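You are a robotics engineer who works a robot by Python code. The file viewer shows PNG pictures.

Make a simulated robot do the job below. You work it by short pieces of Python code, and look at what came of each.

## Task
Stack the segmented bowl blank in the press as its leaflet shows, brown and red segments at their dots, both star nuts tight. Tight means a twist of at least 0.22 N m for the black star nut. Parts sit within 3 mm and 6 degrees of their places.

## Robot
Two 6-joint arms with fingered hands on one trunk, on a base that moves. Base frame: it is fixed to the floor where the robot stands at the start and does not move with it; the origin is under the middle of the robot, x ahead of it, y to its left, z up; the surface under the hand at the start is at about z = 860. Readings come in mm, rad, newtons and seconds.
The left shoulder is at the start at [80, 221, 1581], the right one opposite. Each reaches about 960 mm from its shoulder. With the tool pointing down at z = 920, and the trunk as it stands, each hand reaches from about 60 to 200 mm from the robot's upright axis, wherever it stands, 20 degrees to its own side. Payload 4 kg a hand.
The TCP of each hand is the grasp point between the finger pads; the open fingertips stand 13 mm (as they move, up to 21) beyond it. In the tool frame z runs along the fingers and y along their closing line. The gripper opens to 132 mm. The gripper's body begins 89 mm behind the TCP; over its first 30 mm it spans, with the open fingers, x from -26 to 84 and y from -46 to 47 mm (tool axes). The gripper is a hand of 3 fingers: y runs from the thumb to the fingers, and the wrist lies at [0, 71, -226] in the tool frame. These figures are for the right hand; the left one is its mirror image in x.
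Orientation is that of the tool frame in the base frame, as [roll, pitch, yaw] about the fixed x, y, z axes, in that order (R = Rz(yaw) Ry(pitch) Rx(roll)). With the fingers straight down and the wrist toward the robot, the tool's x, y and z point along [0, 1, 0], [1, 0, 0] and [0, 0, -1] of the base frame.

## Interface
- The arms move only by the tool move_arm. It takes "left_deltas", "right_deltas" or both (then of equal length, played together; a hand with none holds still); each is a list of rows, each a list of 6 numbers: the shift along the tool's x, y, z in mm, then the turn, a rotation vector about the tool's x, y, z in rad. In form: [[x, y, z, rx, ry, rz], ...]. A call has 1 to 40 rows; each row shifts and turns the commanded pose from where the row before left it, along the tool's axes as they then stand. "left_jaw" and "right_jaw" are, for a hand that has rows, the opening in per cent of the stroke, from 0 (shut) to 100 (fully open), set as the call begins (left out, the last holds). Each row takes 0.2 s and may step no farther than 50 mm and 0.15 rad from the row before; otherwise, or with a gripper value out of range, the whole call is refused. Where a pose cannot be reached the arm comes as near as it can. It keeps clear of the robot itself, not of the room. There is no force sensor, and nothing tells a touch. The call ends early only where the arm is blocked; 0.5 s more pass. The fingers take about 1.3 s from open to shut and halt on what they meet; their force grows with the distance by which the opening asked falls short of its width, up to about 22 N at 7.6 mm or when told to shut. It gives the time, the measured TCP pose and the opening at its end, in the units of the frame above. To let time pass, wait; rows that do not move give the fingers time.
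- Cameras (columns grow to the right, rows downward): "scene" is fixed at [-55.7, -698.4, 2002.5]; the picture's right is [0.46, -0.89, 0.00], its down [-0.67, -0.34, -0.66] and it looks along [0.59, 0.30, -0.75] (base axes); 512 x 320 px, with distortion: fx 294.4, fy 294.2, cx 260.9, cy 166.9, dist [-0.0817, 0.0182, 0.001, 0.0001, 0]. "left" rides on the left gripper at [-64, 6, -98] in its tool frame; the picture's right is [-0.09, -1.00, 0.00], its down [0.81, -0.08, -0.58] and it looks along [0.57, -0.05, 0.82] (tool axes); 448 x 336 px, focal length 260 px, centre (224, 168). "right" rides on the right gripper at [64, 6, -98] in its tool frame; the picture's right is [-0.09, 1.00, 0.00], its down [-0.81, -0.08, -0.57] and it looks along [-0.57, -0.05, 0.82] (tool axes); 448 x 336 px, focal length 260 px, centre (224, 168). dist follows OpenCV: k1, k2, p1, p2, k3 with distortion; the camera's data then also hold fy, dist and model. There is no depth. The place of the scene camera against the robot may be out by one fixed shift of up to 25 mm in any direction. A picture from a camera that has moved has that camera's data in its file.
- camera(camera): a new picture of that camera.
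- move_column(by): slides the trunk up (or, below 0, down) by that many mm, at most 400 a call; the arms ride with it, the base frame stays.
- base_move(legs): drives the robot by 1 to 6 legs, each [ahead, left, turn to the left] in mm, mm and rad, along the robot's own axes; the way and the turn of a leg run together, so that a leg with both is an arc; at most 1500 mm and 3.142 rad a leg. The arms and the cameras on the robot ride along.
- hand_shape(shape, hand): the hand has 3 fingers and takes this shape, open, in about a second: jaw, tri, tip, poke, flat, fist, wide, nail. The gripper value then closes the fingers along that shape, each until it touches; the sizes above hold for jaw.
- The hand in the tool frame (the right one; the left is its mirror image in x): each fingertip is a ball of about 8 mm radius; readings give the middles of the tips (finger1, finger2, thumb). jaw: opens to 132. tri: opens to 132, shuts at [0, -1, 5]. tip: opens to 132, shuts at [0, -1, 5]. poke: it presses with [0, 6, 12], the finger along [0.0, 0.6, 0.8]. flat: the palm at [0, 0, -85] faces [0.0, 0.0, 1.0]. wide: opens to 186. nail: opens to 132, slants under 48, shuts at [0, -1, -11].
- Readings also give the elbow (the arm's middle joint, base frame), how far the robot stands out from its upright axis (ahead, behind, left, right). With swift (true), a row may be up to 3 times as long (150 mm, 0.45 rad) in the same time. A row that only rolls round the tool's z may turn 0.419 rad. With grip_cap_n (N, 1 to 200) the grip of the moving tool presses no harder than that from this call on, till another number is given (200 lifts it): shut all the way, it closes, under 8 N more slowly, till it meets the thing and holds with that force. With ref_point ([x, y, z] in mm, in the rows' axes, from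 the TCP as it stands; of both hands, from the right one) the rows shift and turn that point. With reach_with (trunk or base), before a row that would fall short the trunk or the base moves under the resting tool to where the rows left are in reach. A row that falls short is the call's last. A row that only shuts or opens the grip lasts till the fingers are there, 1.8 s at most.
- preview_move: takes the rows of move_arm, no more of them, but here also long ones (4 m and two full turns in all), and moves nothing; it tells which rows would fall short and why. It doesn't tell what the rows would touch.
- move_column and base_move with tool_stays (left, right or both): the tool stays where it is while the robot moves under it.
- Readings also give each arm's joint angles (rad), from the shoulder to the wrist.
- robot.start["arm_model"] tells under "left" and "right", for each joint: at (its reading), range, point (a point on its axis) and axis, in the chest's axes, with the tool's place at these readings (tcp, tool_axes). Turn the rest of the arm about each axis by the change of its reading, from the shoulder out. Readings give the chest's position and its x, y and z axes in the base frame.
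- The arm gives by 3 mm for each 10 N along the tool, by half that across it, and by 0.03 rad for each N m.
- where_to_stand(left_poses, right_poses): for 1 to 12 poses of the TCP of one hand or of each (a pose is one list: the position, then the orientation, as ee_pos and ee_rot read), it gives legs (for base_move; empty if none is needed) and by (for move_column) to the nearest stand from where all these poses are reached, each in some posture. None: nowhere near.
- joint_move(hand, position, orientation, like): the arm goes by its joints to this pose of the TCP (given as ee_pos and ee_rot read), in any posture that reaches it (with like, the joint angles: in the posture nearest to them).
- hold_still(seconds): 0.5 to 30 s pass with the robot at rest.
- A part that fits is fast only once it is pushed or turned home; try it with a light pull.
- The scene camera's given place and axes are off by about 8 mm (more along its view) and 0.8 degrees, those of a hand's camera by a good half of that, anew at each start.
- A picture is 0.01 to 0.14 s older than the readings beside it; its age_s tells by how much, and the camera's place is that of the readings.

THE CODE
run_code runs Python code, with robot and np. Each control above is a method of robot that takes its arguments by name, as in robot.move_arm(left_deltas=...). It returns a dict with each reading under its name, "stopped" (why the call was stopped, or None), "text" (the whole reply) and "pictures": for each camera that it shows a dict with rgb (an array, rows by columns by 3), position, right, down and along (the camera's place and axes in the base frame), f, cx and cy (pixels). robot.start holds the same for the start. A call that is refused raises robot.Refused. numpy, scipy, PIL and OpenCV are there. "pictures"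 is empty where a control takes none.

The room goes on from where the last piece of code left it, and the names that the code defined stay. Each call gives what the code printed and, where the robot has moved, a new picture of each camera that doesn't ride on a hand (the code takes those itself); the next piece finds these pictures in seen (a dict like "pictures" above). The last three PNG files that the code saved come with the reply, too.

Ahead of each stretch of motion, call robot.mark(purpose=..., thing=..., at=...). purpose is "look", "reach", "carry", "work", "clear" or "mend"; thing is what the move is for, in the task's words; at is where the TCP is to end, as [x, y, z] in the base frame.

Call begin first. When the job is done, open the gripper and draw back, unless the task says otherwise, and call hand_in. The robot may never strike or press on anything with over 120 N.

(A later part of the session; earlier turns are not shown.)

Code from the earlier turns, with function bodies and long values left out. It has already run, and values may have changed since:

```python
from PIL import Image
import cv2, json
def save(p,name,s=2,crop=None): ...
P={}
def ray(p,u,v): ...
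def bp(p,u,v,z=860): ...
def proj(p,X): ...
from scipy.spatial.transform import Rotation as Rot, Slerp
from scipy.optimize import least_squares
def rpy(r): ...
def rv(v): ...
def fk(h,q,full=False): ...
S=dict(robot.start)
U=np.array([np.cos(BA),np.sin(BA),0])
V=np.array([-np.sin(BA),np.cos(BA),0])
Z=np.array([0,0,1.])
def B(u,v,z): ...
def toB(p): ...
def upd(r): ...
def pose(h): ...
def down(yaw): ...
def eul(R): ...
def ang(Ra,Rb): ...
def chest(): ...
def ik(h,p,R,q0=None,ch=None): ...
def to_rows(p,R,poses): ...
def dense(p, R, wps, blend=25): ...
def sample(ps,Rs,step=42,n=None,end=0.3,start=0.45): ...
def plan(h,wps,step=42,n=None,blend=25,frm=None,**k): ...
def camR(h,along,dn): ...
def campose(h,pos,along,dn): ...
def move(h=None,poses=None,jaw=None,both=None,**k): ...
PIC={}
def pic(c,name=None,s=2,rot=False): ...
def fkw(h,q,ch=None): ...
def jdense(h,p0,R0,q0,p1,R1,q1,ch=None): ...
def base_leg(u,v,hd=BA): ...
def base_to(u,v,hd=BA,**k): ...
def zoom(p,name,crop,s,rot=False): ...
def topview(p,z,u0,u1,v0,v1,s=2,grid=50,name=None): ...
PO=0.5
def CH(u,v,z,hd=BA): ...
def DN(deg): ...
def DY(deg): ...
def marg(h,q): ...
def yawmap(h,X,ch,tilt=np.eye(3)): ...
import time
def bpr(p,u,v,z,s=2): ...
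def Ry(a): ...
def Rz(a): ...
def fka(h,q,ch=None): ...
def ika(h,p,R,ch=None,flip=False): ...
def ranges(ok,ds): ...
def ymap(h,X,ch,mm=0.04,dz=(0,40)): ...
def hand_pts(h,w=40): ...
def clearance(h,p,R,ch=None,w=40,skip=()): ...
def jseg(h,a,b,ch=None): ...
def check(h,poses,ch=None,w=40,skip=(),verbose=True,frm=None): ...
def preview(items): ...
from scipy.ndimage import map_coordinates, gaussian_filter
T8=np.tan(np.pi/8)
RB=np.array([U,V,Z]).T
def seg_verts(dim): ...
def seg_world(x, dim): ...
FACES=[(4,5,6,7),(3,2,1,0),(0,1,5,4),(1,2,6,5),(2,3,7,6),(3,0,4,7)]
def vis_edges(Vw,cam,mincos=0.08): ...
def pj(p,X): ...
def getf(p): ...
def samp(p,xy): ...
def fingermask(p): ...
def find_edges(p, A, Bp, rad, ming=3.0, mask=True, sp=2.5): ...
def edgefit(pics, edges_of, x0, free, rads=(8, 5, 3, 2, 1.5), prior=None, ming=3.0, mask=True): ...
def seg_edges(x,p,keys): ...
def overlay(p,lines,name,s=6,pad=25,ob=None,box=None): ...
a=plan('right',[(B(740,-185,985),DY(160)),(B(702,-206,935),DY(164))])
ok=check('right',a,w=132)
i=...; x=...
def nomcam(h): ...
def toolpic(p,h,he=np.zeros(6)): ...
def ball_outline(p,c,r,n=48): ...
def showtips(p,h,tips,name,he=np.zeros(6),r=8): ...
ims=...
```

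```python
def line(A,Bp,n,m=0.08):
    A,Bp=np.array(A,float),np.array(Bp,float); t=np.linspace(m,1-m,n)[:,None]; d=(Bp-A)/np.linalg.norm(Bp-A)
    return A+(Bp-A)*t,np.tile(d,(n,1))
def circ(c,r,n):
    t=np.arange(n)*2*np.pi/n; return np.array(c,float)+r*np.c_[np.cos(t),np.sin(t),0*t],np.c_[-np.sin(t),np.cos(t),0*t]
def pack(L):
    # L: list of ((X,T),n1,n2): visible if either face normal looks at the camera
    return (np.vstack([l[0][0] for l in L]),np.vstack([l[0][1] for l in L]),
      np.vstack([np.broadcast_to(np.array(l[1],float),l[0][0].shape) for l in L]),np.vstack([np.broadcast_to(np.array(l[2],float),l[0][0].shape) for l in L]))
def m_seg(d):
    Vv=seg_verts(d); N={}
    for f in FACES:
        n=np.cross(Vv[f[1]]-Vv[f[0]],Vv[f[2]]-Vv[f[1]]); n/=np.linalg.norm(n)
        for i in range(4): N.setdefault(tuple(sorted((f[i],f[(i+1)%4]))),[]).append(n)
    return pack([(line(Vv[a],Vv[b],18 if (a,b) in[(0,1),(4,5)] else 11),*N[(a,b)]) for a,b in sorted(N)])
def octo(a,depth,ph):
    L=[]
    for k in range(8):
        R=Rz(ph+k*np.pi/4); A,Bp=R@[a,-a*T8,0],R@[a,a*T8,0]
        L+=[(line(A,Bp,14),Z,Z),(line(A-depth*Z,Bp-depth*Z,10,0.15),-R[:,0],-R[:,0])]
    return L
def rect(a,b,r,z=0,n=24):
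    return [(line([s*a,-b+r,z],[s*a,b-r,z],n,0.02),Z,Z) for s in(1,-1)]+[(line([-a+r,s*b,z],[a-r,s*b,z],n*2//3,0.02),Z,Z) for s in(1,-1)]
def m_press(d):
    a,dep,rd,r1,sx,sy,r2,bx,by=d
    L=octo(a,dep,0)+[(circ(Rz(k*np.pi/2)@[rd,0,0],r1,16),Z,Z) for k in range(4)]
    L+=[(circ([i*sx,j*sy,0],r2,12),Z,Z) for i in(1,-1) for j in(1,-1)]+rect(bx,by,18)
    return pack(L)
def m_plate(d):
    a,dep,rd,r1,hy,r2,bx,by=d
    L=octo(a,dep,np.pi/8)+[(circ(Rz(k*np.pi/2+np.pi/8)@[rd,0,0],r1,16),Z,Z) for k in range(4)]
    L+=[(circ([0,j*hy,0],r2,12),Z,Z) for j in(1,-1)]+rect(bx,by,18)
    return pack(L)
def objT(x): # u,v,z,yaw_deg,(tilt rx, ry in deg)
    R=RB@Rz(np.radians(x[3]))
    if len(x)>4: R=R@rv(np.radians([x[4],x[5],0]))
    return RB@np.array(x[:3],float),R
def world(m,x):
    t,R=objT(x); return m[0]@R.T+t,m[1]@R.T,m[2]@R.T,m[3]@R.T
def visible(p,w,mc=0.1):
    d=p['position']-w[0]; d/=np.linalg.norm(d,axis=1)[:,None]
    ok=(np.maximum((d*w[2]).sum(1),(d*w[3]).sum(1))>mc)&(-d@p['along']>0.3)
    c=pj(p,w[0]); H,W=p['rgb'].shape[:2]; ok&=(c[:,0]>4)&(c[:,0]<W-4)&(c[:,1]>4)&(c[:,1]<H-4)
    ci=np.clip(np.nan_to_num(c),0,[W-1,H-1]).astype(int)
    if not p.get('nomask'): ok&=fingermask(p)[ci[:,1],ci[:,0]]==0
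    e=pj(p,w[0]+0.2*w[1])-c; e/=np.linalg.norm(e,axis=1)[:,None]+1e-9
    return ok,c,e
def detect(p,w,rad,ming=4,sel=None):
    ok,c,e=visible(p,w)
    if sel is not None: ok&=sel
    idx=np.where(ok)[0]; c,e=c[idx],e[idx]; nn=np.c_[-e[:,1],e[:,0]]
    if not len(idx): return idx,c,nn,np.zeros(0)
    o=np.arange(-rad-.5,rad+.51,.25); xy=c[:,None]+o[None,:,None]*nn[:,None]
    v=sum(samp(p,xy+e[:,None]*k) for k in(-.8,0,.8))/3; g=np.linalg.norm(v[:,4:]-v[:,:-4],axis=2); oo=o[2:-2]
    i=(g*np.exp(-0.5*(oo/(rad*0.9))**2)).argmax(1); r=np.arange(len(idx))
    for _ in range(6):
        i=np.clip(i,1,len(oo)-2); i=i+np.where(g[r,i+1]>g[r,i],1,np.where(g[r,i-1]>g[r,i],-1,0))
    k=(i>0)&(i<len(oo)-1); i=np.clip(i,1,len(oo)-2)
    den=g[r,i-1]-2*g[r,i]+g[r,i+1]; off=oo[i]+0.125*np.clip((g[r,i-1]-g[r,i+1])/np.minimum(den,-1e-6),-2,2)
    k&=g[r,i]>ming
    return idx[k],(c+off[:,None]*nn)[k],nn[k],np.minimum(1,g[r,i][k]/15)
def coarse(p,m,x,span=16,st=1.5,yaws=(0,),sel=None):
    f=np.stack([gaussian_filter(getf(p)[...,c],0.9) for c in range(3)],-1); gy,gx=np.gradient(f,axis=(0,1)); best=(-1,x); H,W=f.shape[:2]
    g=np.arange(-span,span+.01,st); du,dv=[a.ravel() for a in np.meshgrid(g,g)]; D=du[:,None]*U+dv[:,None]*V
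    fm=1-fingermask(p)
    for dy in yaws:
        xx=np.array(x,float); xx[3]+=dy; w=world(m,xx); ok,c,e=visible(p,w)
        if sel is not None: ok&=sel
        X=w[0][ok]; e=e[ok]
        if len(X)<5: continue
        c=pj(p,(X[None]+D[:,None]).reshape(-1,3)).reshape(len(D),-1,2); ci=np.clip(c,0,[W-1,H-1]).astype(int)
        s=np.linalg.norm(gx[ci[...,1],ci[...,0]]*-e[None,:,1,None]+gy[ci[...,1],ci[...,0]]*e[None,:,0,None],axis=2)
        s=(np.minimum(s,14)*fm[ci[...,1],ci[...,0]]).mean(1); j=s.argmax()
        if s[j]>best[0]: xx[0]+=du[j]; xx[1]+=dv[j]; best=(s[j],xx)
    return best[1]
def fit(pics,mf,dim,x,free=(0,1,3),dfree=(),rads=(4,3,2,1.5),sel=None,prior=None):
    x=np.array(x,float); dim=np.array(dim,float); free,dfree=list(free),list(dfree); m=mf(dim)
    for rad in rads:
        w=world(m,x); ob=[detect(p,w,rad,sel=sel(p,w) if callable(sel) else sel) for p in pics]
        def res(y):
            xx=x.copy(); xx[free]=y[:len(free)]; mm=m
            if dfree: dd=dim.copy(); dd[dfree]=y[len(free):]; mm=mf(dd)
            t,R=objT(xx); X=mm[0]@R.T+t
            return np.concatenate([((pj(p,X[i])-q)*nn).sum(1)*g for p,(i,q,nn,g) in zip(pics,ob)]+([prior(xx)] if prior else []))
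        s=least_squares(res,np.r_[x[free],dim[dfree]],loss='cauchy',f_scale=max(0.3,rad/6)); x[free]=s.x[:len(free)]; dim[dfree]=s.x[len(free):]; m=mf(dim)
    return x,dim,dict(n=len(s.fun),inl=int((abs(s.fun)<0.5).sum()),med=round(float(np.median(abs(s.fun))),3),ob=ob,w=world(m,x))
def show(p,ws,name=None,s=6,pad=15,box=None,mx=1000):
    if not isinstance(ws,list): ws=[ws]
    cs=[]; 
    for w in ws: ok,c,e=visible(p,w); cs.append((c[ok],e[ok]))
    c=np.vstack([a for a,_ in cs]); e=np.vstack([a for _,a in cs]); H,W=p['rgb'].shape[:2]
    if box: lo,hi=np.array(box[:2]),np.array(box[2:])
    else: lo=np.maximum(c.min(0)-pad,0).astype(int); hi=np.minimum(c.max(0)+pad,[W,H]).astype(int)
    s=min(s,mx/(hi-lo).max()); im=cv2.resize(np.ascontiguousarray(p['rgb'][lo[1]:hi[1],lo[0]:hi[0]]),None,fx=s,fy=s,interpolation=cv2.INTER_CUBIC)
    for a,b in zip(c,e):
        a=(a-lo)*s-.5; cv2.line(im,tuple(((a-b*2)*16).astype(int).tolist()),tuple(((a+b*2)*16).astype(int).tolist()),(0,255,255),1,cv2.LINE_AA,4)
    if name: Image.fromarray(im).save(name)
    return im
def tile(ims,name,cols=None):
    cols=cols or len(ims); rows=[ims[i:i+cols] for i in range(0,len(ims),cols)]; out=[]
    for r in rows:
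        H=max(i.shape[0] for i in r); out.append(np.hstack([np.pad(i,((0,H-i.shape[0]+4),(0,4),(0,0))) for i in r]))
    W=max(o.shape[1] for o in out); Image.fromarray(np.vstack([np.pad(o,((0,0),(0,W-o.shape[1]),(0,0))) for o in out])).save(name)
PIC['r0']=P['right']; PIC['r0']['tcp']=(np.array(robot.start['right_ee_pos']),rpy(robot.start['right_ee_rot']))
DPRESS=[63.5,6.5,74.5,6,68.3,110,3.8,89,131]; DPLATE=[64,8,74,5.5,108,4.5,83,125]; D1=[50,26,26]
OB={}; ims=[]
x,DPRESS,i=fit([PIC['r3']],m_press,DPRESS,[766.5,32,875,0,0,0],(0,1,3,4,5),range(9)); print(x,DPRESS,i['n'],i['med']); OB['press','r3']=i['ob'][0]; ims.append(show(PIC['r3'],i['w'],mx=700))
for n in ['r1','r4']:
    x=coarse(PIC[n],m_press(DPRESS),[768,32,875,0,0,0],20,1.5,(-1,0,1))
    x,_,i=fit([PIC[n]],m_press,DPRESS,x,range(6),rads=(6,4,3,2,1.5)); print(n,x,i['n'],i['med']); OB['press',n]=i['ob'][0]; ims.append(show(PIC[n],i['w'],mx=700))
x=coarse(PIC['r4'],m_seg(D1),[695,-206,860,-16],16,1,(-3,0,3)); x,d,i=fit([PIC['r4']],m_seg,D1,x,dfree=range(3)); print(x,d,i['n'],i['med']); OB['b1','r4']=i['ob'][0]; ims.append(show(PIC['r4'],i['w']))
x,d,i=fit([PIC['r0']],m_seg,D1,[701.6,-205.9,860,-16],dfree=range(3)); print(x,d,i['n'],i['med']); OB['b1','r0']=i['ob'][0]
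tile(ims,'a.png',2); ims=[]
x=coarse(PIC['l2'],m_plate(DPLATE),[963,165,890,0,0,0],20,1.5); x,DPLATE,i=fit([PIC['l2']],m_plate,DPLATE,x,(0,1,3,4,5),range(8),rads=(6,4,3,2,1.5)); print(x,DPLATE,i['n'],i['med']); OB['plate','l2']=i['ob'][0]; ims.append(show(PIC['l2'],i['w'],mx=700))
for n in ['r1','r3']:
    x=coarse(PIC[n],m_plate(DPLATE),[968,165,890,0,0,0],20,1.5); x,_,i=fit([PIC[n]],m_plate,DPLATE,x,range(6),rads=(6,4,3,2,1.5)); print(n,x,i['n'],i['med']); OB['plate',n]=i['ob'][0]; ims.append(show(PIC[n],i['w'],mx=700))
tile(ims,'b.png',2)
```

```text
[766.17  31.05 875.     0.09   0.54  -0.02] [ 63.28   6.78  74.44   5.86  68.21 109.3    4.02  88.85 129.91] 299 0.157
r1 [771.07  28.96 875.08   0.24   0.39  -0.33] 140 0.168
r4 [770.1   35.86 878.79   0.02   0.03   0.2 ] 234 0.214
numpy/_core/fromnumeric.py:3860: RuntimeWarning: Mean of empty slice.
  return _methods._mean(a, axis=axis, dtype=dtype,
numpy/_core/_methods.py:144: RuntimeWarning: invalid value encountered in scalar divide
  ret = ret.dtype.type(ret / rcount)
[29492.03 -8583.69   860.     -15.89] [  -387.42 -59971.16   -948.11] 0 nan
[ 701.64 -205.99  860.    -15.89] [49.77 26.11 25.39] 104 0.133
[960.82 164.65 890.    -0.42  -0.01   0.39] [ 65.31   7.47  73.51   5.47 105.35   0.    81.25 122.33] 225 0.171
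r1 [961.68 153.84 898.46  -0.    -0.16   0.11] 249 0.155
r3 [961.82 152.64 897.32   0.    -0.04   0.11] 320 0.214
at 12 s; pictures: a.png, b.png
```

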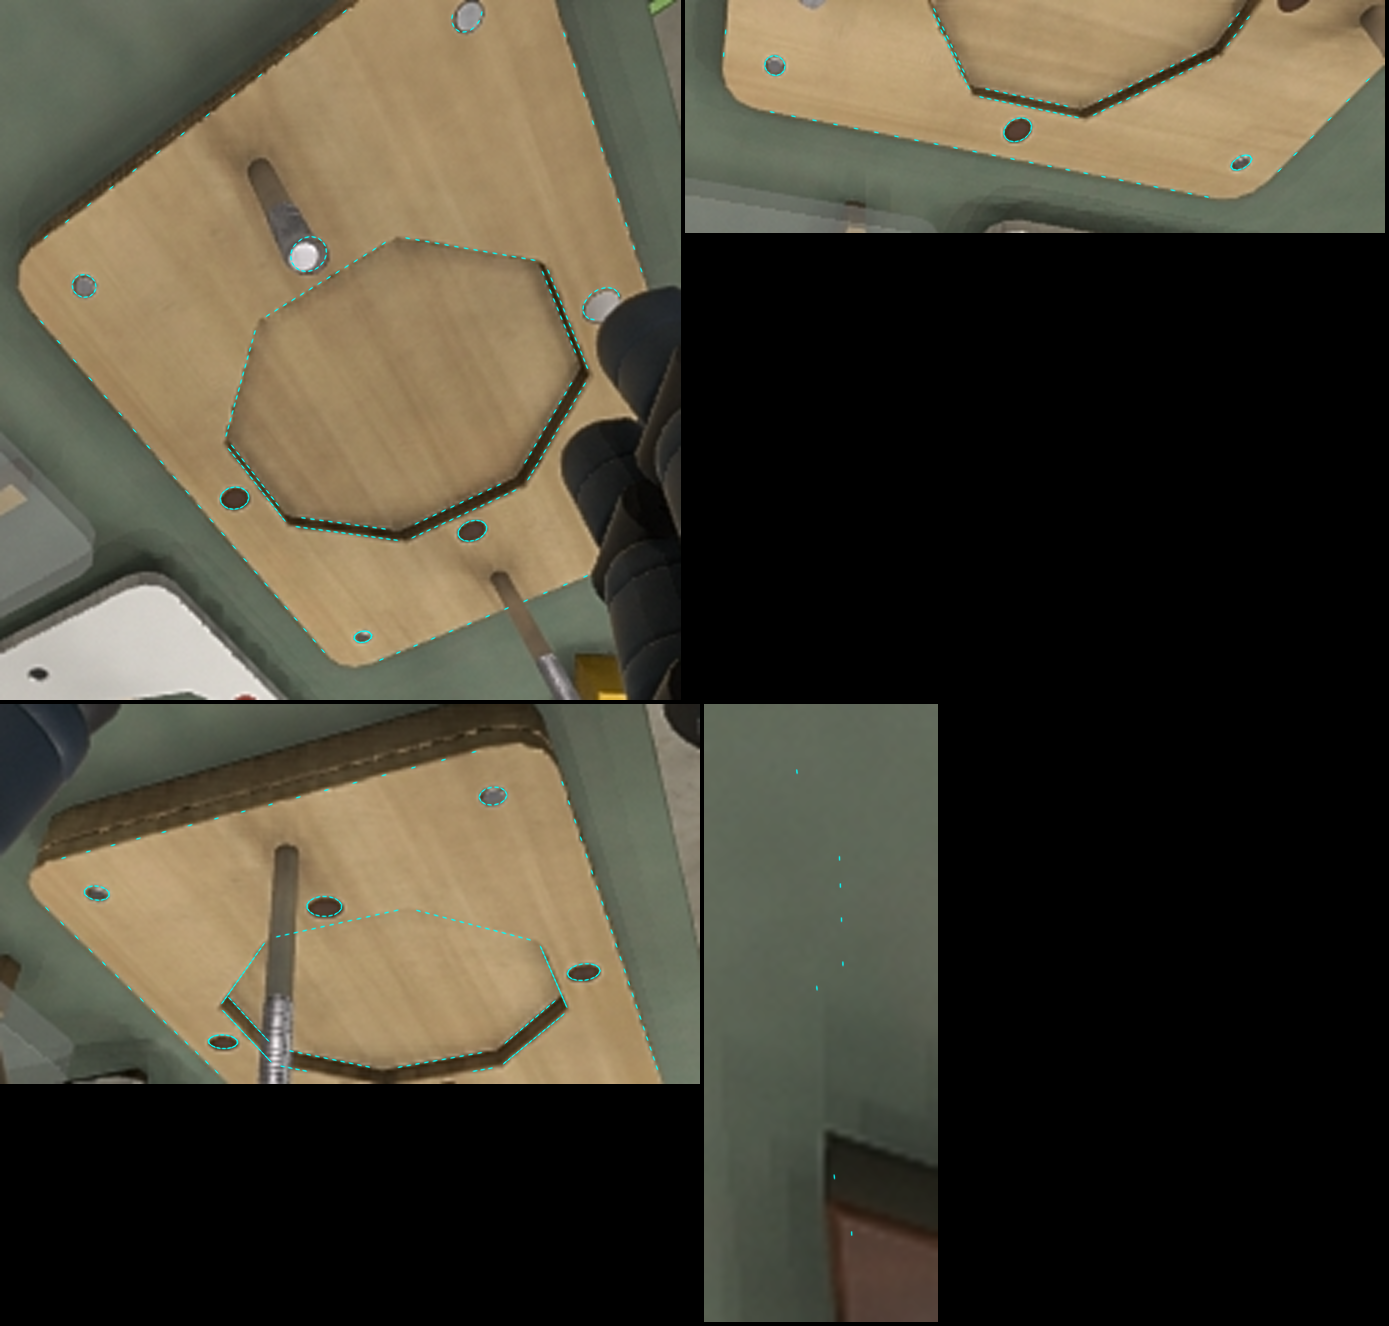

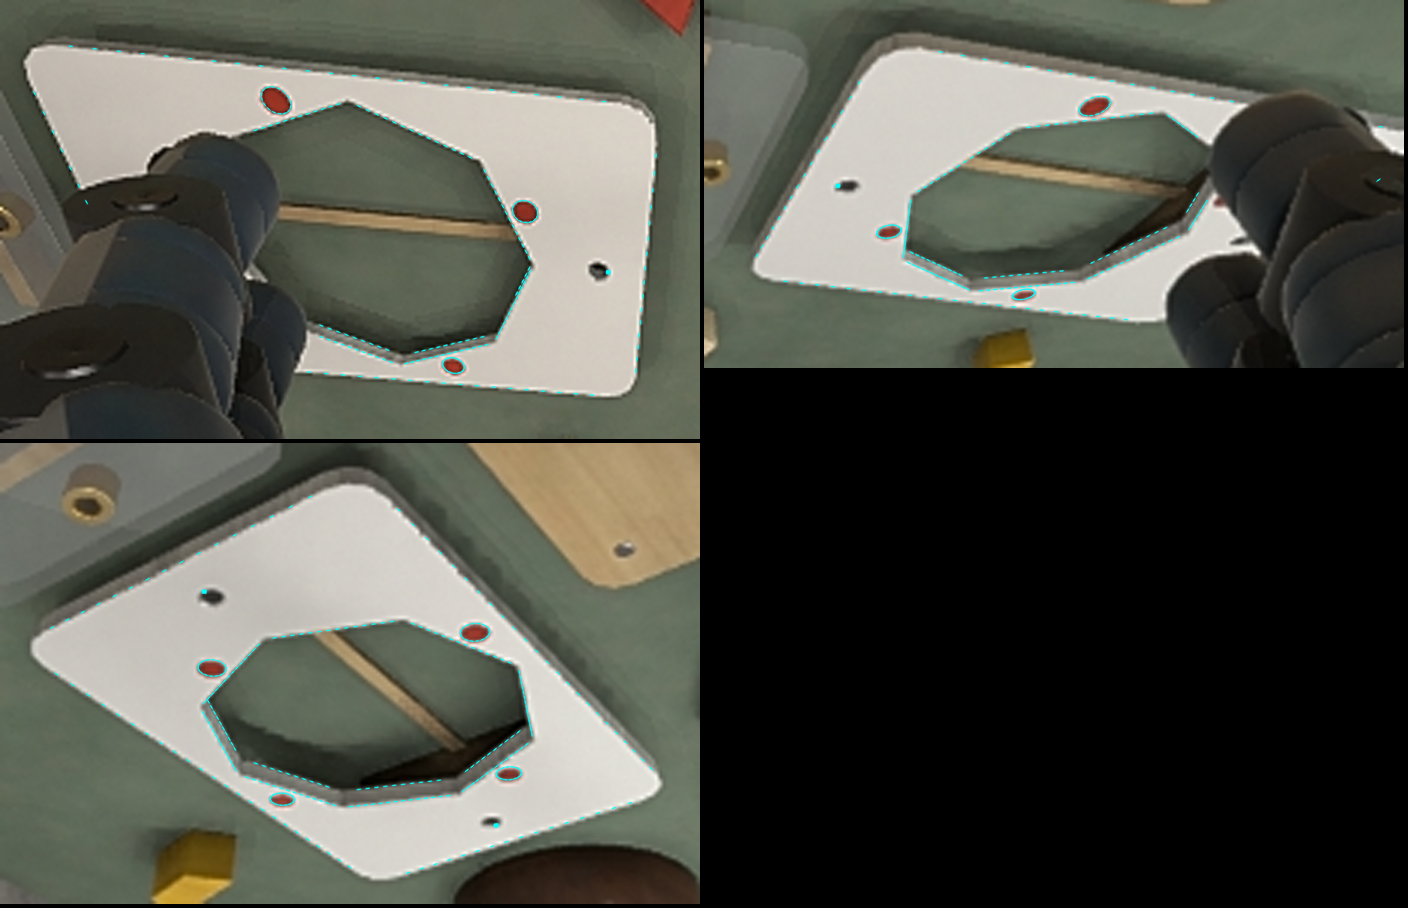

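```python
print(toB(bp(PIC['r4'],745/3,355/3,885)))
g=toB(bp(PIC['r4'],745/3,355/3,885))
x=coarse(PIC['r4'],m_seg(D1),[g[0],g[1],860,-16],6,1,(-3,0,3)); print(x)
x,d,i=fit([PIC['r4']],m_seg,D1,x,dfree=range(3),rads=(3,2,1.5)); print(x,d,i['n'],i['med']); OB['b1','r4']=i['ob'][0]; ims=[show(PIC['r4'],i['w'])]
DPLATE[4:6]=[102,3.7]
for n,x0 in [('l2',[960.82,164.65,890,-0.42,0,0.39]),('r1',[961.68,153.84,898.46,0,-0.16,0.11]),('r3',[961.82,152.64,897.32,0,0,0.11])]:
    x,d,i=fit([PIC[n]],m_plate,DPLATE,x0,range(6),(4,5),rads=(3,2,1.5)); print(n,x,d,i['n'],i['med']); OB['plate',n]=i['ob'][0]; ims.append(show(PIC[n],i['w'],mx=600))
ims.append(fingermask(PIC['r4'])[...,None]*np.uint8(100)+PIC['r4']['rgb']//2)
tile(ims,'a.png',3)
zoom(PIC['r4'],'b.png',(130,100,370,220),6); zoom(PIC['l2'],'c.png',(0,70,448,190),3.4)
```

```text
[ 687.51 -198.4   885.  ]
[ 690.51 -196.4   860.    -16.  ]
[ 866.37 -371.2   860.    -16.32] [ 245.2  -412.38  -33.63] 23 0.17
l2 [960.81 164.66 890.04  -0.43  -0.     0.4 ] [ 65.31   7.47  73.51   5.47 100.82   4.31  81.25 122.33] 227 0.165
r1 [961.79 153.94 898.35  -0.02  -0.15   0.1 ] [ 65.31   7.47  73.51   5.47 101.21   3.83  81.25 122.33] 254 0.146
r3 [961.89 152.72 897.22  -0.04  -0.03   0.1 ] [ 65.31   7.47  73.51   5.47 101.14   3.77  81.25 122.33] 320 0.21
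at 12 s; pictures: b.png, c.png
```

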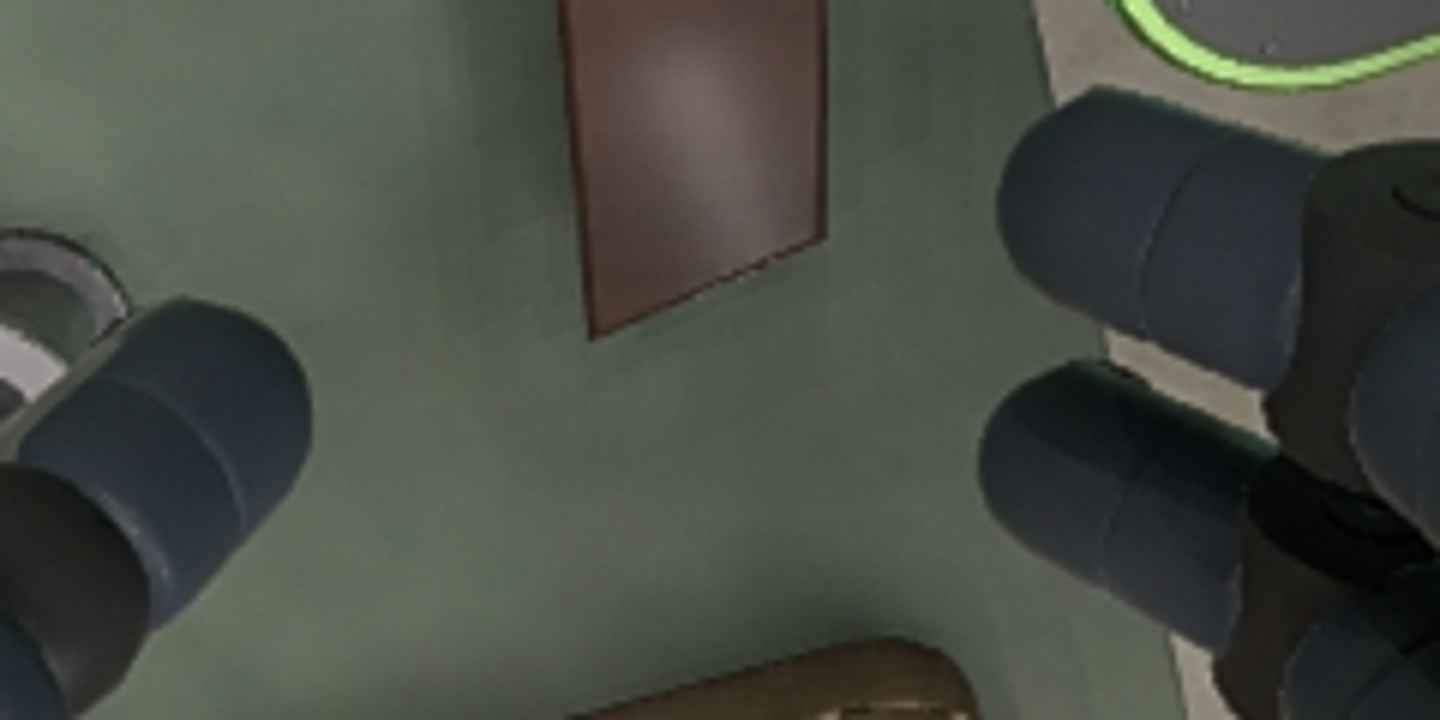

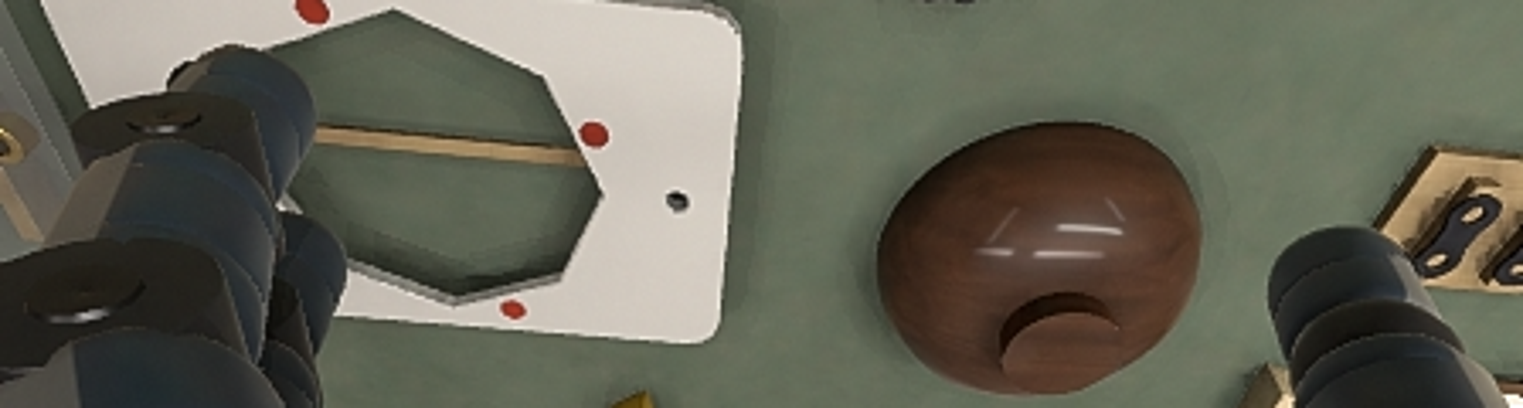

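```python
p=PIC['r4']; w=world(m_seg(D1),[688,-198,860,-16]); ok,c,e=visible(p,w); print(ok.sum())
tile([show(p,w),fingermask(p)[...,None]*np.uint8(100)+p['rgb']//2],'a.png')
i,q,nn,g=detect(p,w,3); print(len(i))
x,d,i=fit([p],m_seg,D1,[688,-198,860,-16],rads=(4,3,2)); print(x,i['n'],i['med'])
```

```text
41
32
[ 689.53 -196.14  860.    -18.49] 39 0.49
at 12 s; pictures: a.png
```

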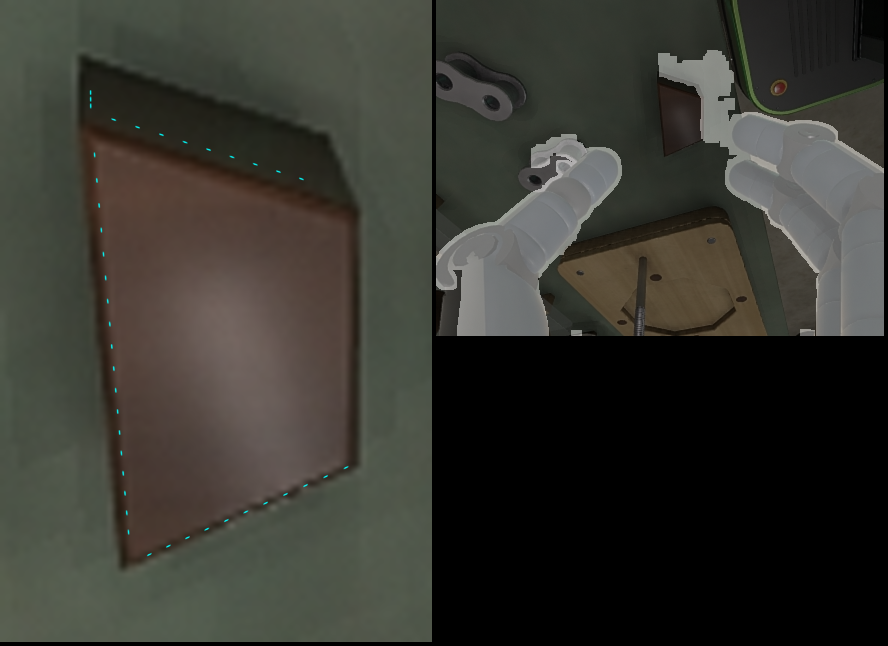

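```python
def fingermask(p):
    if '_m' not in p:
        im=cv2.GaussianBlur(p['rgb'],(5,5),0).astype(float); r,g,b=im[...,0],im[...,1],im[...,2]
        if p.get('hand')=='left': b=b*1.07
        m=((im.max(2)<95)&(r<1.12*b+3)&(g<1.05*b+2)).astype(np.uint8)
        m=cv2.morphologyEx(m,cv2.MORPH_OPEN,np.ones((5,5),np.uint8)); m=cv2.morphologyEx(m,cv2.MORPH_CLOSE,np.ones((7,7),np.uint8))
        n,lab=cv2.connectedComponents(m); keep=np.unique(lab[-30:]); m=np.isin(lab,keep[keep>0]).astype(np.uint8)
        p['_m']=cv2.dilate(m,np.ones((7,7),np.uint8))
    return p['_m']
for n,p in PIC.items():
    p.pop('_m',None); p['hand']={'l':'left','r':'right'}.get(n[0])
p=PIC['r4']
x,d,i=fit([p],m_seg,D1,[688,-198,860,-16],rads=(4,3)); x,d,i=fit([p],m_seg,D1,x,dfree=range(3),rads=(3,2,1.5)); print(x,d,i['n'],i['med']); OB['b1','r4']=i['ob'][0]
tile([show(p,i['w'],s=4)]+[fingermask(PIC[n])[...,None]*np.uint8(100)+PIC[n]['rgb']//2 for n in ['r4','r3','l1','l2']],'a.png',3)
# left-camera segments seen from two stands
D2=[55,22,26]
for nm,dim,x0 in [('b4',D1,[812,497,860,87]),('p2',D1,[1185,490,860,-3]),('r2',D2,[1190,410,860,-22])]:
    for n in ['l1','l2']:
        x=coarse(PIC[n],m_seg(dim),x0,24,1.5,(-8,0,8)); x,d,i=fit([PIC[n]],m_seg,dim,x,rads=(3,2,1.5)); print(nm,n,x,i['n'],i['inl'],i['med']); OB[nm,n]=i['ob'][0]; ims.append(show(PIC[n],i['w'],s=6))
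for nm,dim,x0,ns in [('r1',D2,[830,277,860,-40],['l2','r3']),('y3',D2,[1140,245,860,100],['l2','r1','r3']),('p3',D1,[1160,25,860,-88],['r1'])]:
    for n in ns:
        x=coarse(PIC[n],m_seg(dim),x0,24,1.5,(-8,0,8)); x,d,i=fit([PIC[n]],m_seg,dim,x,rads=(3,2,1.5)); print(nm,n,x,i['n'],i['inl'],i['med']); OB[nm,n]=i['ob'][0]; ims.append(show(PIC[n],i['w'],s=6))
tile(ims[-12:],'b.png',4)
```

```text
[ 689.28 -197.28  860.    -15.94] [49.22 26.6  26.87] 83 0.109
b4 l1 [796.07 488.19 860.    87.12] 104 52 0.5
b4 l2 [810.31 489.21 860.    86.03] 78 30 0.787
p2 l1 [1158.53  491.56  860.     -6.55] 107 76 0.25
p2 l2 [1182.37  491.1   860.     -5.67] 100 78 0.26
r2 l1 [1167.11  415.91  860.    -22.1 ] 103 57 0.332
r2 l2 [1189.9   412.77  860.    -28.3 ] 95 70 0.269
r1 l2 [830.37 279.78 860.   -35.12] 70 49 0.369
r1 r3 [832.63 281.8  860.   -36.64] 104 81 0.149
y3 l2 [1136.73  246.69  860.    105.27] 113 82 0.273
y3 r1 [1154.1   249.57  860.    106.7 ] 103 80 0.257
y3 r3 [1150.13  248.82  860.    106.17] 71 51 0.264
p3 r1 [1156.63   30.58  860.    -99.53] 108 84 0.172
at 12 s; pictures: a.png, b.png
```

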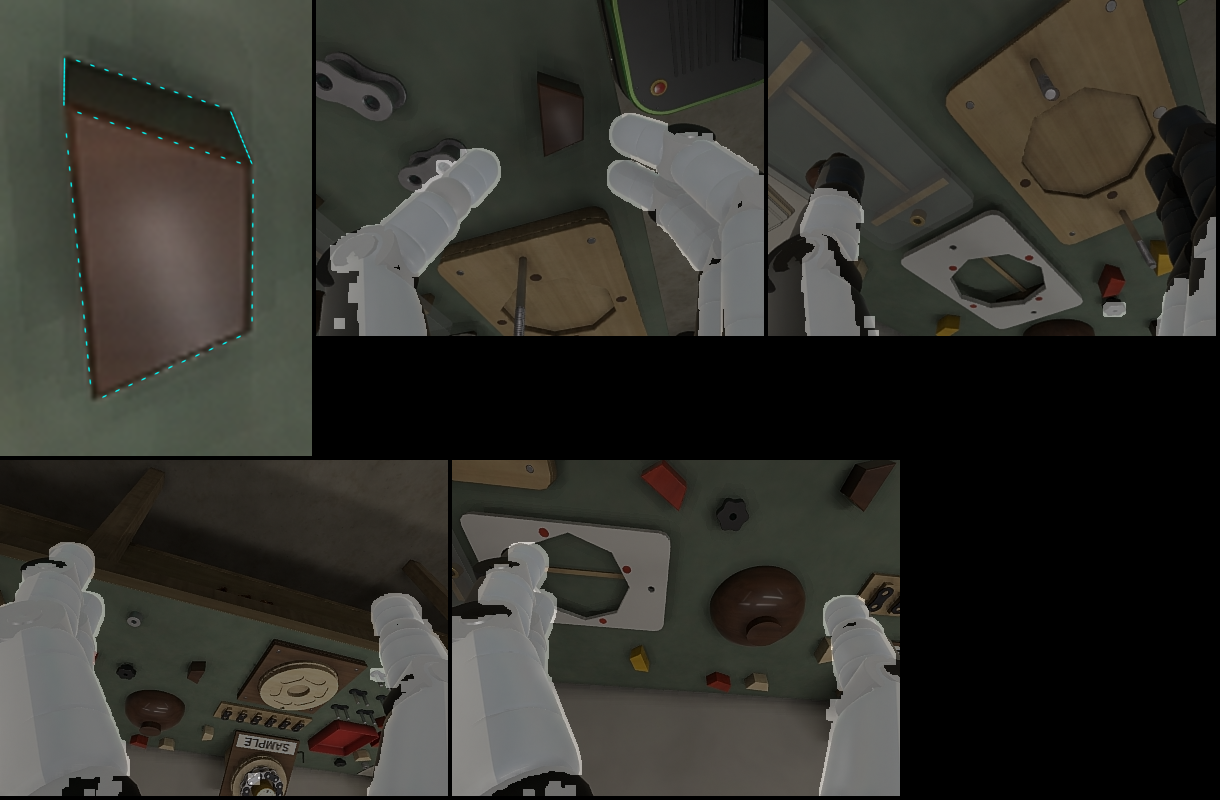

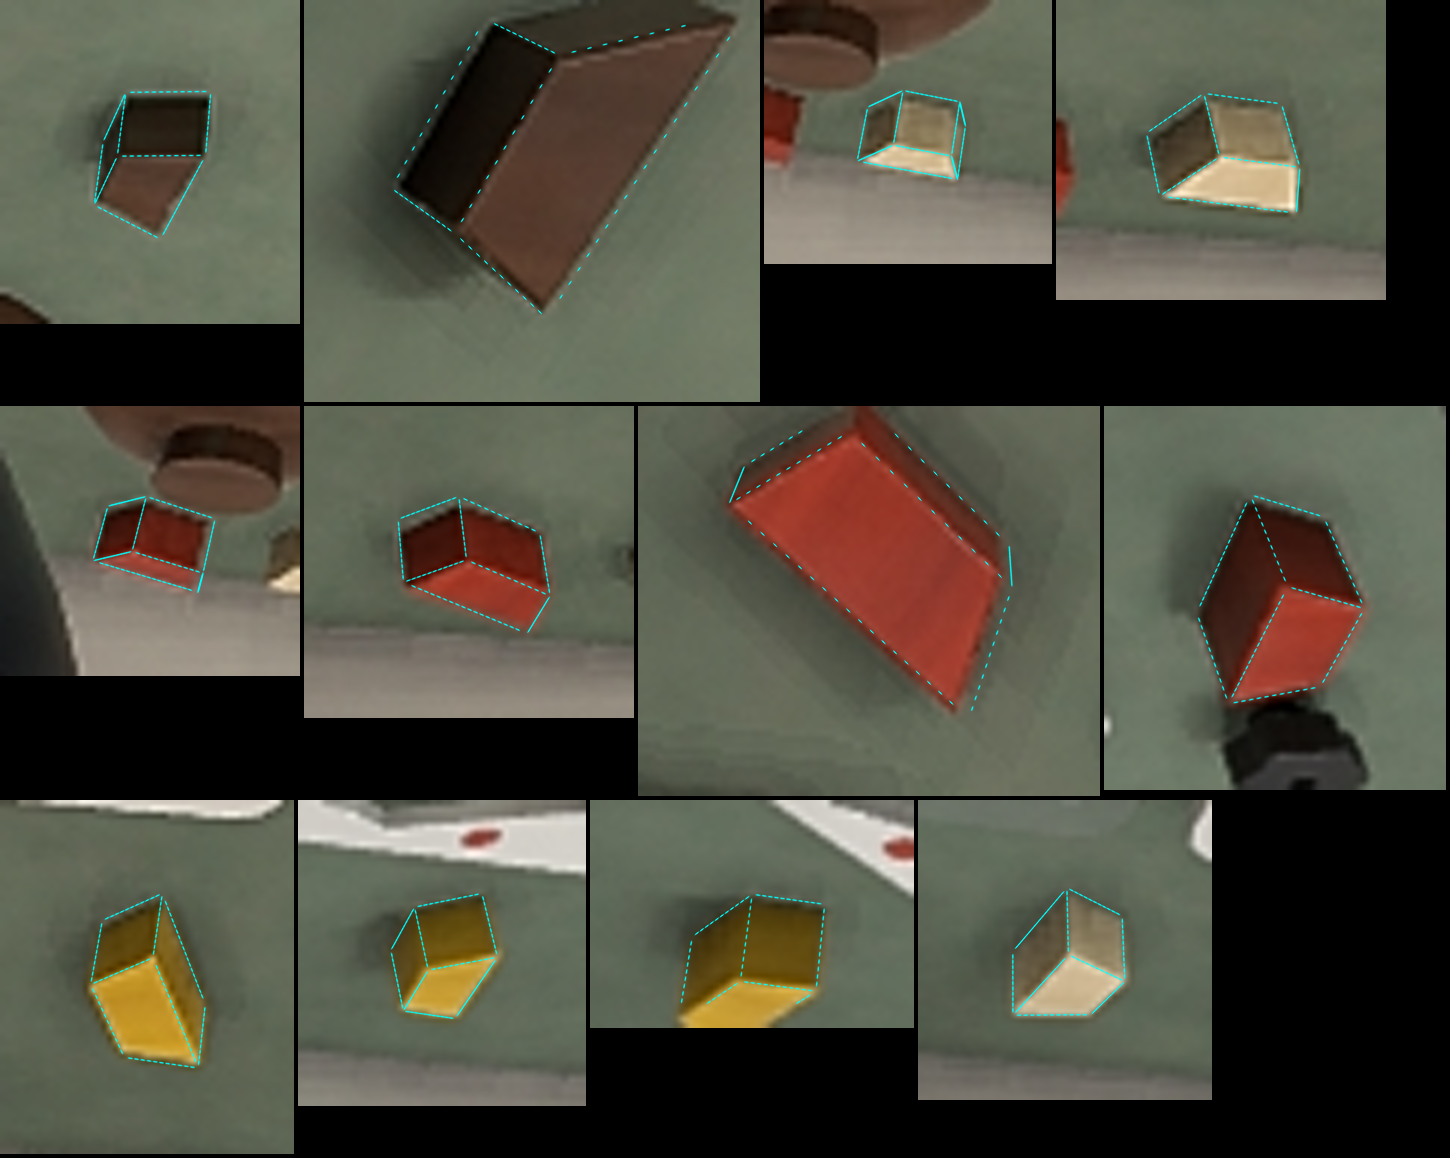

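```python
def tip_obs(p,h,tips,he,rad=3):
    tp=toolpic(p,h,he); tp['nomask']=True; out=[]
    for k,c in enumerate(tips):
        c=np.array(c,float); o=ball_outline(tp,c,8,72)[:-1]; T=np.roll(o,-1,0)-np.roll(o,1,0); T/=np.linalg.norm(T,axis=1)[:,None]
        d=pj(tp,o)-pj(tp,c); side=np.sign(224-pj(tp,c)[0,0]); a=np.degrees(np.arctan2(-d[:,1],d[:,0]*side))
        lo,hi=(-5,70) if abs(c[1])>60 else (-40,60)
        if k==1: hi=min(hi,45)
        n=np.tile(tp['position']-c,(72,1)); n/=np.linalg.norm(n,axis=1)[:,None]
        out.append((c,)+detect(tp,(o,T,n,n),rad,sel=(a>lo)&(a<hi)))
    return out
def tip_res(p,h,ob,he,dc=None,r=8):
    tp=toolpic(p,h,he); return np.concatenate([((pj(tp,ball_outline(tp,c+(0 if dc is None else dc[k]),r,72)[i])-q)*nn).sum(1)*g for k,(c,i,q,nn,g) in enumerate(ob)])
OPEN=[[12,74,5],[-12,74,5],[0,-75,4.2]]
HE={'right':np.array([3.,-5.5,0,0,0,0]),'left':np.array([5.,6,-3,0,0,0])}; TIPS={}
for h,ns in [('right',[('r4',[[12,35.3,5.5],[-12,35.3,5.5],[0,-36.5,4]]),('r3',OPEN),('r2',OPEN)]),('left',[('l2',[[-12,74,5],[12,74,5],[0,-75,4.2]]),('l1',[[-12,74,5],[12,74,5],[0,-75,4.2]])])]:
    for rad in (8,5,3,2):
        obs=[(n,tip_obs(PIC[n],h,t,HE[h],rad)) for n,t in ns]
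        s=least_squares(lambda y:np.concatenate([tip_res(PIC[n],h,o,np.r_[y,0,0,0]) for n,o in obs]),HE[h][:3],loss='cauchy',f_scale=1); HE[h][:3]=s.x
    print(h,HE[h],len(s.fun),np.median(abs(s.fun))); TIPS.update(dict(obs))
ims=[showtips(PIC['r4'],'right',[[12,35.3,5.5],[-12,35.3,5.5],[0,-36.5,4]],None,HE['right']),showtips(PIC['r3'],'right',OPEN,None,HE['right']),showtips(PIC['l2'],'left',OPEN,None,HE['left'])]
Image.fromarray(np.vstack(ims)).save('a.png')
```

```text
right [ 7.79 -6.81 -3.25  0.    0.    0.  ] 106 0.3636936405465914
left [ 4.6   6.56 -5.03  0.    0.    0.  ] 81 0.2569020603527694
at 12 s; pictures: a.png
```

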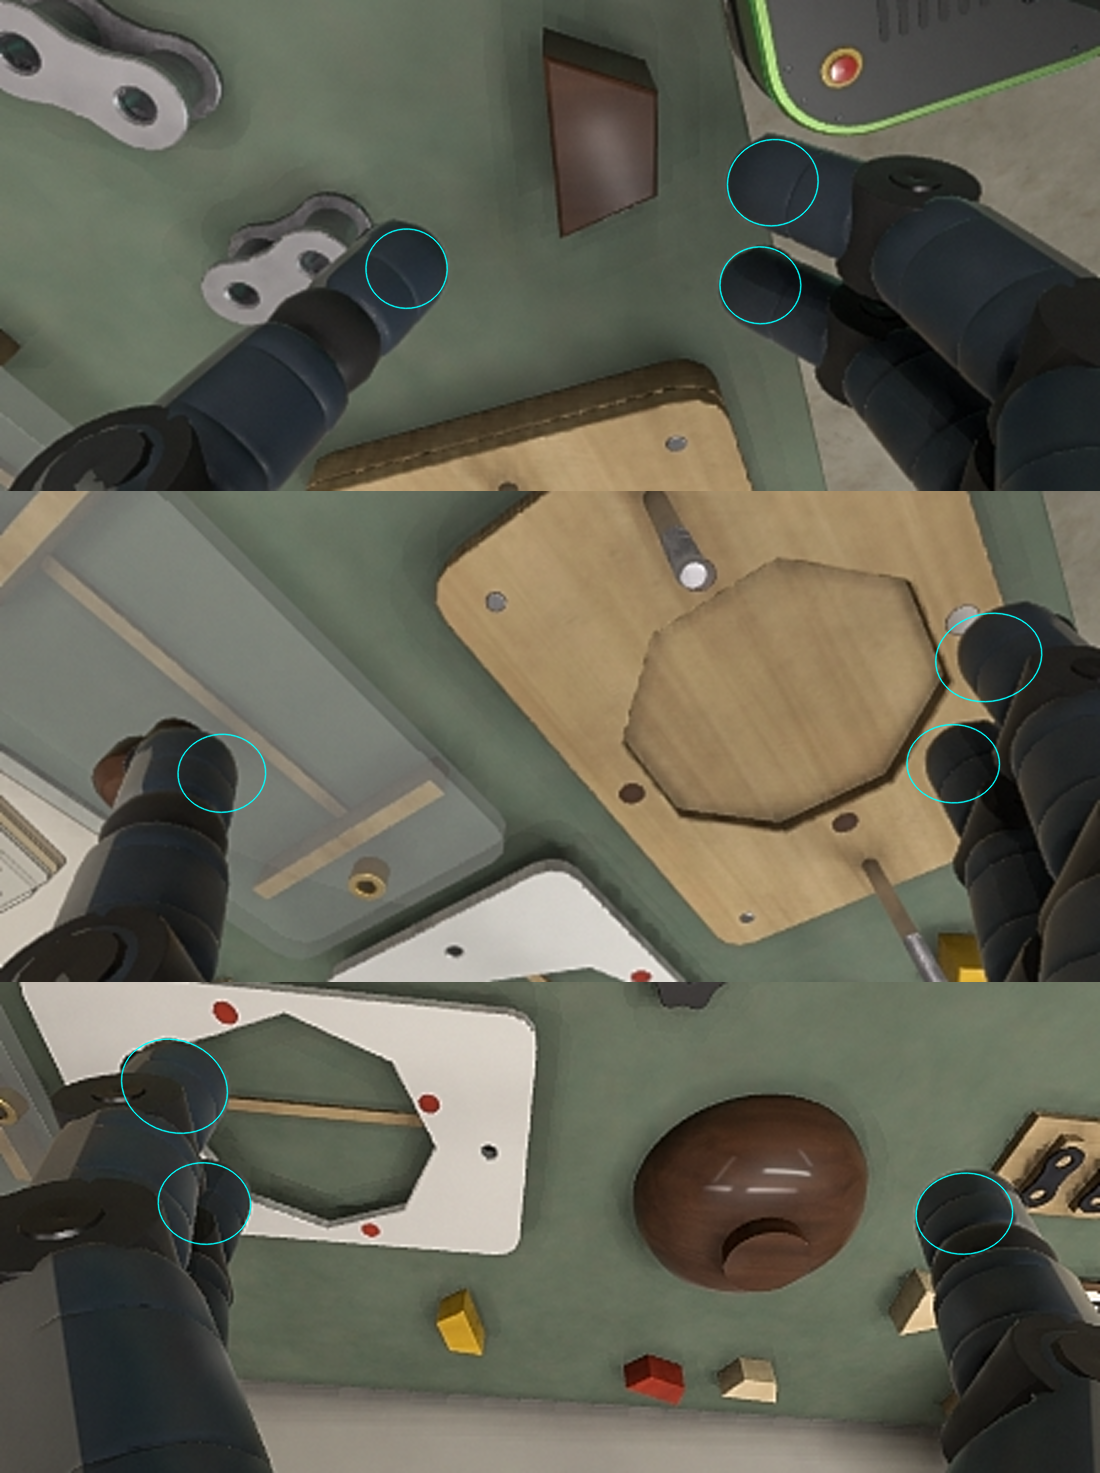

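```python
HE['right']=np.array([1.,-6,4,0,0,0]); h='right'; T4=[[12,35.3,5.5],[-12,35.3,5.5],[0,-36.5,4]]; ns=[('r4',T4),('r3',OPEN),('r2',OPEN)]
for rad in (8,6,4,3,2):
    obs=[(n,tip_obs(PIC[n],h,t,HE[h],rad)) for n,t in ns]
    s=least_squares(lambda y:np.concatenate([tip_res(PIC[n],h,o,np.r_[y,0,0,0]) for n,o in obs]),HE[h][:3],loss='cauchy',f_scale=1.5); HE[h][:3]=s.x
print(h,HE[h],len(s.fun),np.median(abs(s.fun))); TIPS.update(dict(obs))
ims=[showtips(PIC['r4'],'right',T4,None,HE['right']),showtips(PIC['r3'],'right',OPEN,None,HE['right'])]
Image.fromarray(np.vstack(ims)).save('a.png')
for n,p in PIC.items():
    if p['hand']: p['raw']=(np.array(p['position']),np.array([p['right'],p['down'],p['along']]).T)
def tcp_of(p,wc=1.0):
    # TCP pose behind a picture, from the camera's stated place (wc=1) or from the TCP reading (wc=0)
    t,R=nomcam(p['hand']); c,C=p['raw']; u,_,vt=np.linalg.svd(C@R.T); Rt=u@vt; pt=c-Rt@t
    p2,R2=p['tcp']; return pt*wc+p2*(1-wc),rv((1-wc)*Rot.from_matrix(R2@Rt.T).as_rotvec())@Rt
def campic(p,he=None,d=np.zeros(6),wc=1.0,T=None):
    he=HE[p['hand']] if he is None else he
    pt,Rt=T or tcp_of(p,wc); pt=pt+RB@d[:3]; Rt=rv(RB@d[3:])@Rt; t,R=nomcam(p['hand']); C=Rt@rv(he[3:])@R
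    o=dict(p); o.update(position=pt+Rt@(t+he[:3]),right=C[:,0],down=C[:,1],along=C[:,2],T=(pt,Rt)); return o
OBJ={'press':('press',[768,32,877,0]),'plate':('plate',[961,158,893,0]),'b1':('D1',[695,-200,860,-16]),'b4':('D1',[812,490,860,87]),'p2':('D1',[1190,491,860,-6]),'r2':('D2',[1195,413,860,-26]),'r1':('D2',[831,280,860,-36]),'y3':('D2',[1145,248,860,106]),'p3':('D1',[1156,30,860,-99])}
OBJ={k:(a,np.array(b,float)) for k,(a,b) in OBJ.items()}
DIM={'press':np.array(DPRESS),'plate':np.array([65.3,7.5,73.5,5.5,101.1,3.8,81.25,122.3]),'D1':np.array([49.6,26,26.]),'D2':np.array([54,22,26.])}
MF={'press':m_press,'plate':m_plate,'D1':m_seg,'D2':m_seg}; ZT=860.
STAND={n:(0 if n in('r0','r1','l1') else 1) for n in PIC if n[0] in 'lr'}
ONTABLE=set(['b1','b4','p2','r2','r1','y3','p3'])
def BAdj(keys=None,sig=(0.7,0.0012),ssig=(3,0.003),wc=1.0,apply=True,fixdim=(),verbose=True,sig_tip=0.5):
    global ZT
    keys=list(keys or OB); pn=sorted({k[1] for k in keys}); on=sorted({k[0] for k in keys}); st=sorted({STAND[n] for n in pn}); dn=sorted({OBJ[o][0] for o in on})
    ix={};x0=[]
    def add(k,v): ix[k]=slice(len(x0),len(x0)+len(v)); x0.extend(v)
    for h in HE: add(h,HE[h]*[1,1,1,300,300,300])
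    add('zt',[ZT])
    for n in pn: add(('p',n),np.zeros(6))
    for s_ in st: add(('s',s_),np.zeros(3))
    for o in on: add(('o',o),OBJ[o][1][:4])
    for d in dn: add(('d',d),DIM[d])
    for n in TIPS: add(('t',n),np.zeros(9))
    T0={n:tcp_of(PIC[n],wc) for n in pn}; sc6=np.array([1,1,1,300,300,300.]); blocks=[]
    def cam(x,n):
        s_=x[ix['s',STAND[n]]]; d=x[ix['p',n]]/sc6; pt,Rt=T0[n]; c0=B(775,30,0)
        Q=Rz(s_[2]/300); pt=Q@(pt-c0)+c0+B(s_[0],s_[1],0)
        return campic({k:PIC[n][k] for k in('hand','f','cx','cy')},x[ix[PIC[n]['hand']]]/sc6,d,T=(pt,Q@Rt))
    mc={}
    def fo(x,o,n):
        i,q,nn,g=OB[o,n]; d=OBJ[o][0]; kk=(d,tuple(x[ix['d',d]]))
        if kk not in mc: mc[kk]=MF[d](x[ix['d',d]])[0]
        t,R=objT(x[ix['o',o]]); r=((pj(cam(x,n),mc[kk][i]@R.T+t)-q)*nn).sum(1)*g/0.3
        return np.sign(r)*np.sqrt(np.log1p(r*r))*0.5
    for o,n in keys: blocks.append((lambda x,o=o,n=n:fo(x,o,n),[('o',o),('p',n),('s',STAND[n]),PIC[n]['hand'],('d',OBJ[o][0])]))
    for n in TIPS:
        hh=PIC[n]['hand']
        def ft(x,n=n,hh=hh):
            dc=x[ix['t',n]]; r=tip_res(PIC[n],hh,TIPS[n],x[ix[hh]]/sc6,dc.reshape(3,3))/0.6
            return np.r_[np.sign(r)*np.sqrt(np.log1p(r*r))*0.5,dc/sig_tip]
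        blocks.append((ft,[hh,('t',n)]))
    for n in pn: blocks.append((lambda x,n=n:x[ix['p',n]]/np.r_[[sig[0]]*3,[sig[1]*300]*3],[('p',n)]))
    for s_ in st: blocks.append((lambda x,s_=s_:x[ix['s',s_]]/(np.r_[ssig[0],ssig[0],ssig[1]*300] if s_!=max(st) else 0.01),[('s',s_)]))
    for h in HE: blocks.append((lambda x,h=h:x[ix[h]]/np.r_[5,5,5,2.4,2.4,2.4],[h]))
    blocks.append((lambda x:(x[ix['zt']]-860)/3,['zt']))
    for o in on:
        if o in ONTABLE: blocks.append((lambda x,o=o:(x[ix['o',o]][2:3]-x[ix['zt']])/0.05,[('o',o),'zt']))
    for d in dn: blocks.append((lambda x,d=d,v=DIM[d].copy():(x[ix['d',d]]-v)/(0.01 if d in fixdim else 5),[('d',d)]))
    x=np.array(x0,float)
    for it in range(14):
        Hs=np.zeros((len(x),len(x))); gs=np.zeros(len(x)); cost=0
        for f,ks in blocks:
            r=f(x); cols=np.concatenate([np.arange(ix[k].start,ix[k].stop) for k in ks]); J=np.zeros((len(r),len(cols)))
            for j,c in enumerate(cols):
                y=x.copy(); y[c]+=1e-3; J[:,j]=(f(y)-r)/1e-3
            wt=np.ones(len(r))
            if ks[0][0]=='o' and len(ks)==5 or (len(ks)==2 and ks[1][0]=='t'):
                # reweighted least squares on the raw residual
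                m=len(r)-(9 if len(ks)==2 else 0); a=np.abs(r[:m])*2; raw=np.sqrt(np.expm1(np.minimum(a*a,30)))+1e-6
                dr=raw/(1+raw*raw)/(a+1e-6); J[:m]/=np.maximum(dr,1e-6)[:,None]; r=r.copy(); r[:m]=np.sign(r[:m])*raw*0.5
                k=max(1,30*0.45**it); wt[:m]=1/(1+(raw/k)**2)
            Hs[np.ix_(cols,cols)]+=J.T@(J*wt[:,None]); gs[cols]+=J.T@(r*wt); cost+=(r*r*wt).sum()
        dx=-np.linalg.solve(Hs+1e-6*np.eye(len(x)),gs); x+=dx
    sd=np.sqrt(np.diag(np.linalg.inv(Hs)))
    if verbose:
        print('cost %.1f'%cost,'ZT',x[ix['zt']],sd[ix['zt']])
        for h in HE: print(h,x[ix[h]],'sd',sd[ix[h]])
        for s_ in st: print('stand',s_,x[ix['s',s_]],sd[ix['s',s_]])
        if verbose>1:
            for n in pn: print(n,x[ix['p',n]])
        for o in on: print(o,x[ix['o',o]],sd[ix['o',o]])
        for d in dn: print(d,x[ix['d',d]])
    if apply:
        for h in HE: HE[h]=x[ix[h]]/sc6
        ZT=x[ix['zt']][0]
        for o in on: OBJ[o]=(OBJ[o][0],x[ix['o',o]].copy())
        for d in dn: DIM[d]=x[ix['d',d]].copy()
    return {n:dict(PIC[n],**{k:v for k,v in cam(x,n).items()}) for n in pn}
t0=time.time(); CP=BAdj(verbose=2); print(time.time()-t0)
```

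```text
right [ 2.68 -5.68  4.21  0.    0.    0.  ] 113 0.4722128163874486
cost 242.8 ZT [860.09] [0.63]
right [ 2.4  -5.29  4.49  0.62 -0.32 -0.04] sd [0.31 0.31 0.37 0.33 0.29 0.5 ]
left [ 4.04  6.82 -4.55  0.01  1.75 -1.06] sd [0.38 0.4  0.43 0.57 0.45 0.49]
stand 0 [-0.04  0.84 -0.39] [0.7  0.69 0.36]
stand 1 [0. 0. 0.] [0.01 0.01 0.01]
l1 [ 0.14 -0.    0.41  0.04 -0.23 -0.04]
l2 [-0.14 -0.05 -0.54 -0.01  0.24  0.12]
r0 [-0.78 -0.15  0.05 -0.07  0.05 -0.04]
r1 [ 0.63  0.2   0.31  0.14 -0.09  0.12]
r3 [ 0.54  0.37  0.43 -0.21  0.05 -0.29]
r4 [-0.19 -0.21 -0.53  0.09  0.07  0.18]
b1 [ 693.64 -202.44  860.09  -15.86] [0.55 0.56 0.63 0.24]
b4 [815.69 486.59 860.09  84.68] [0.9  1.01 0.63 0.41]
p2 [1198.16  491.5   860.09   -4.56] [1.78 1.41 0.63 0.82]
p3 [1155.64   24.35  860.09 -100.  ] [1.35 0.82 0.63 0.76]
plate [971.54 155.4  888.29  -0.06] [0.79 0.66 0.58 0.11]
press [770.64  20.   880.42   0.01] [0.5  0.73 0.74 0.1 ]
r1 [836.39 271.99 860.1  -35.43] [0.74 0.7  0.63 0.43]
r2 [1206.38  411.52  860.09  -22.48] [1.69 1.25 0.63 0.86]
y3 [1151.09  240.03  860.09  106.81] [1.25 0.88 0.63 0.42]
D1 [49.23 25.93 23.97]
D2 [54.04 23.31 24.09]
plate [ 66.85   8.1   75.49   5.35 103.48   4.07  83.5  125.43]
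press [ 60.71   6.5   71.4    5.7   65.19 105.36   3.91  85.13 125.35]
5.493776559829712
at 12 s; pictures: a.png
```

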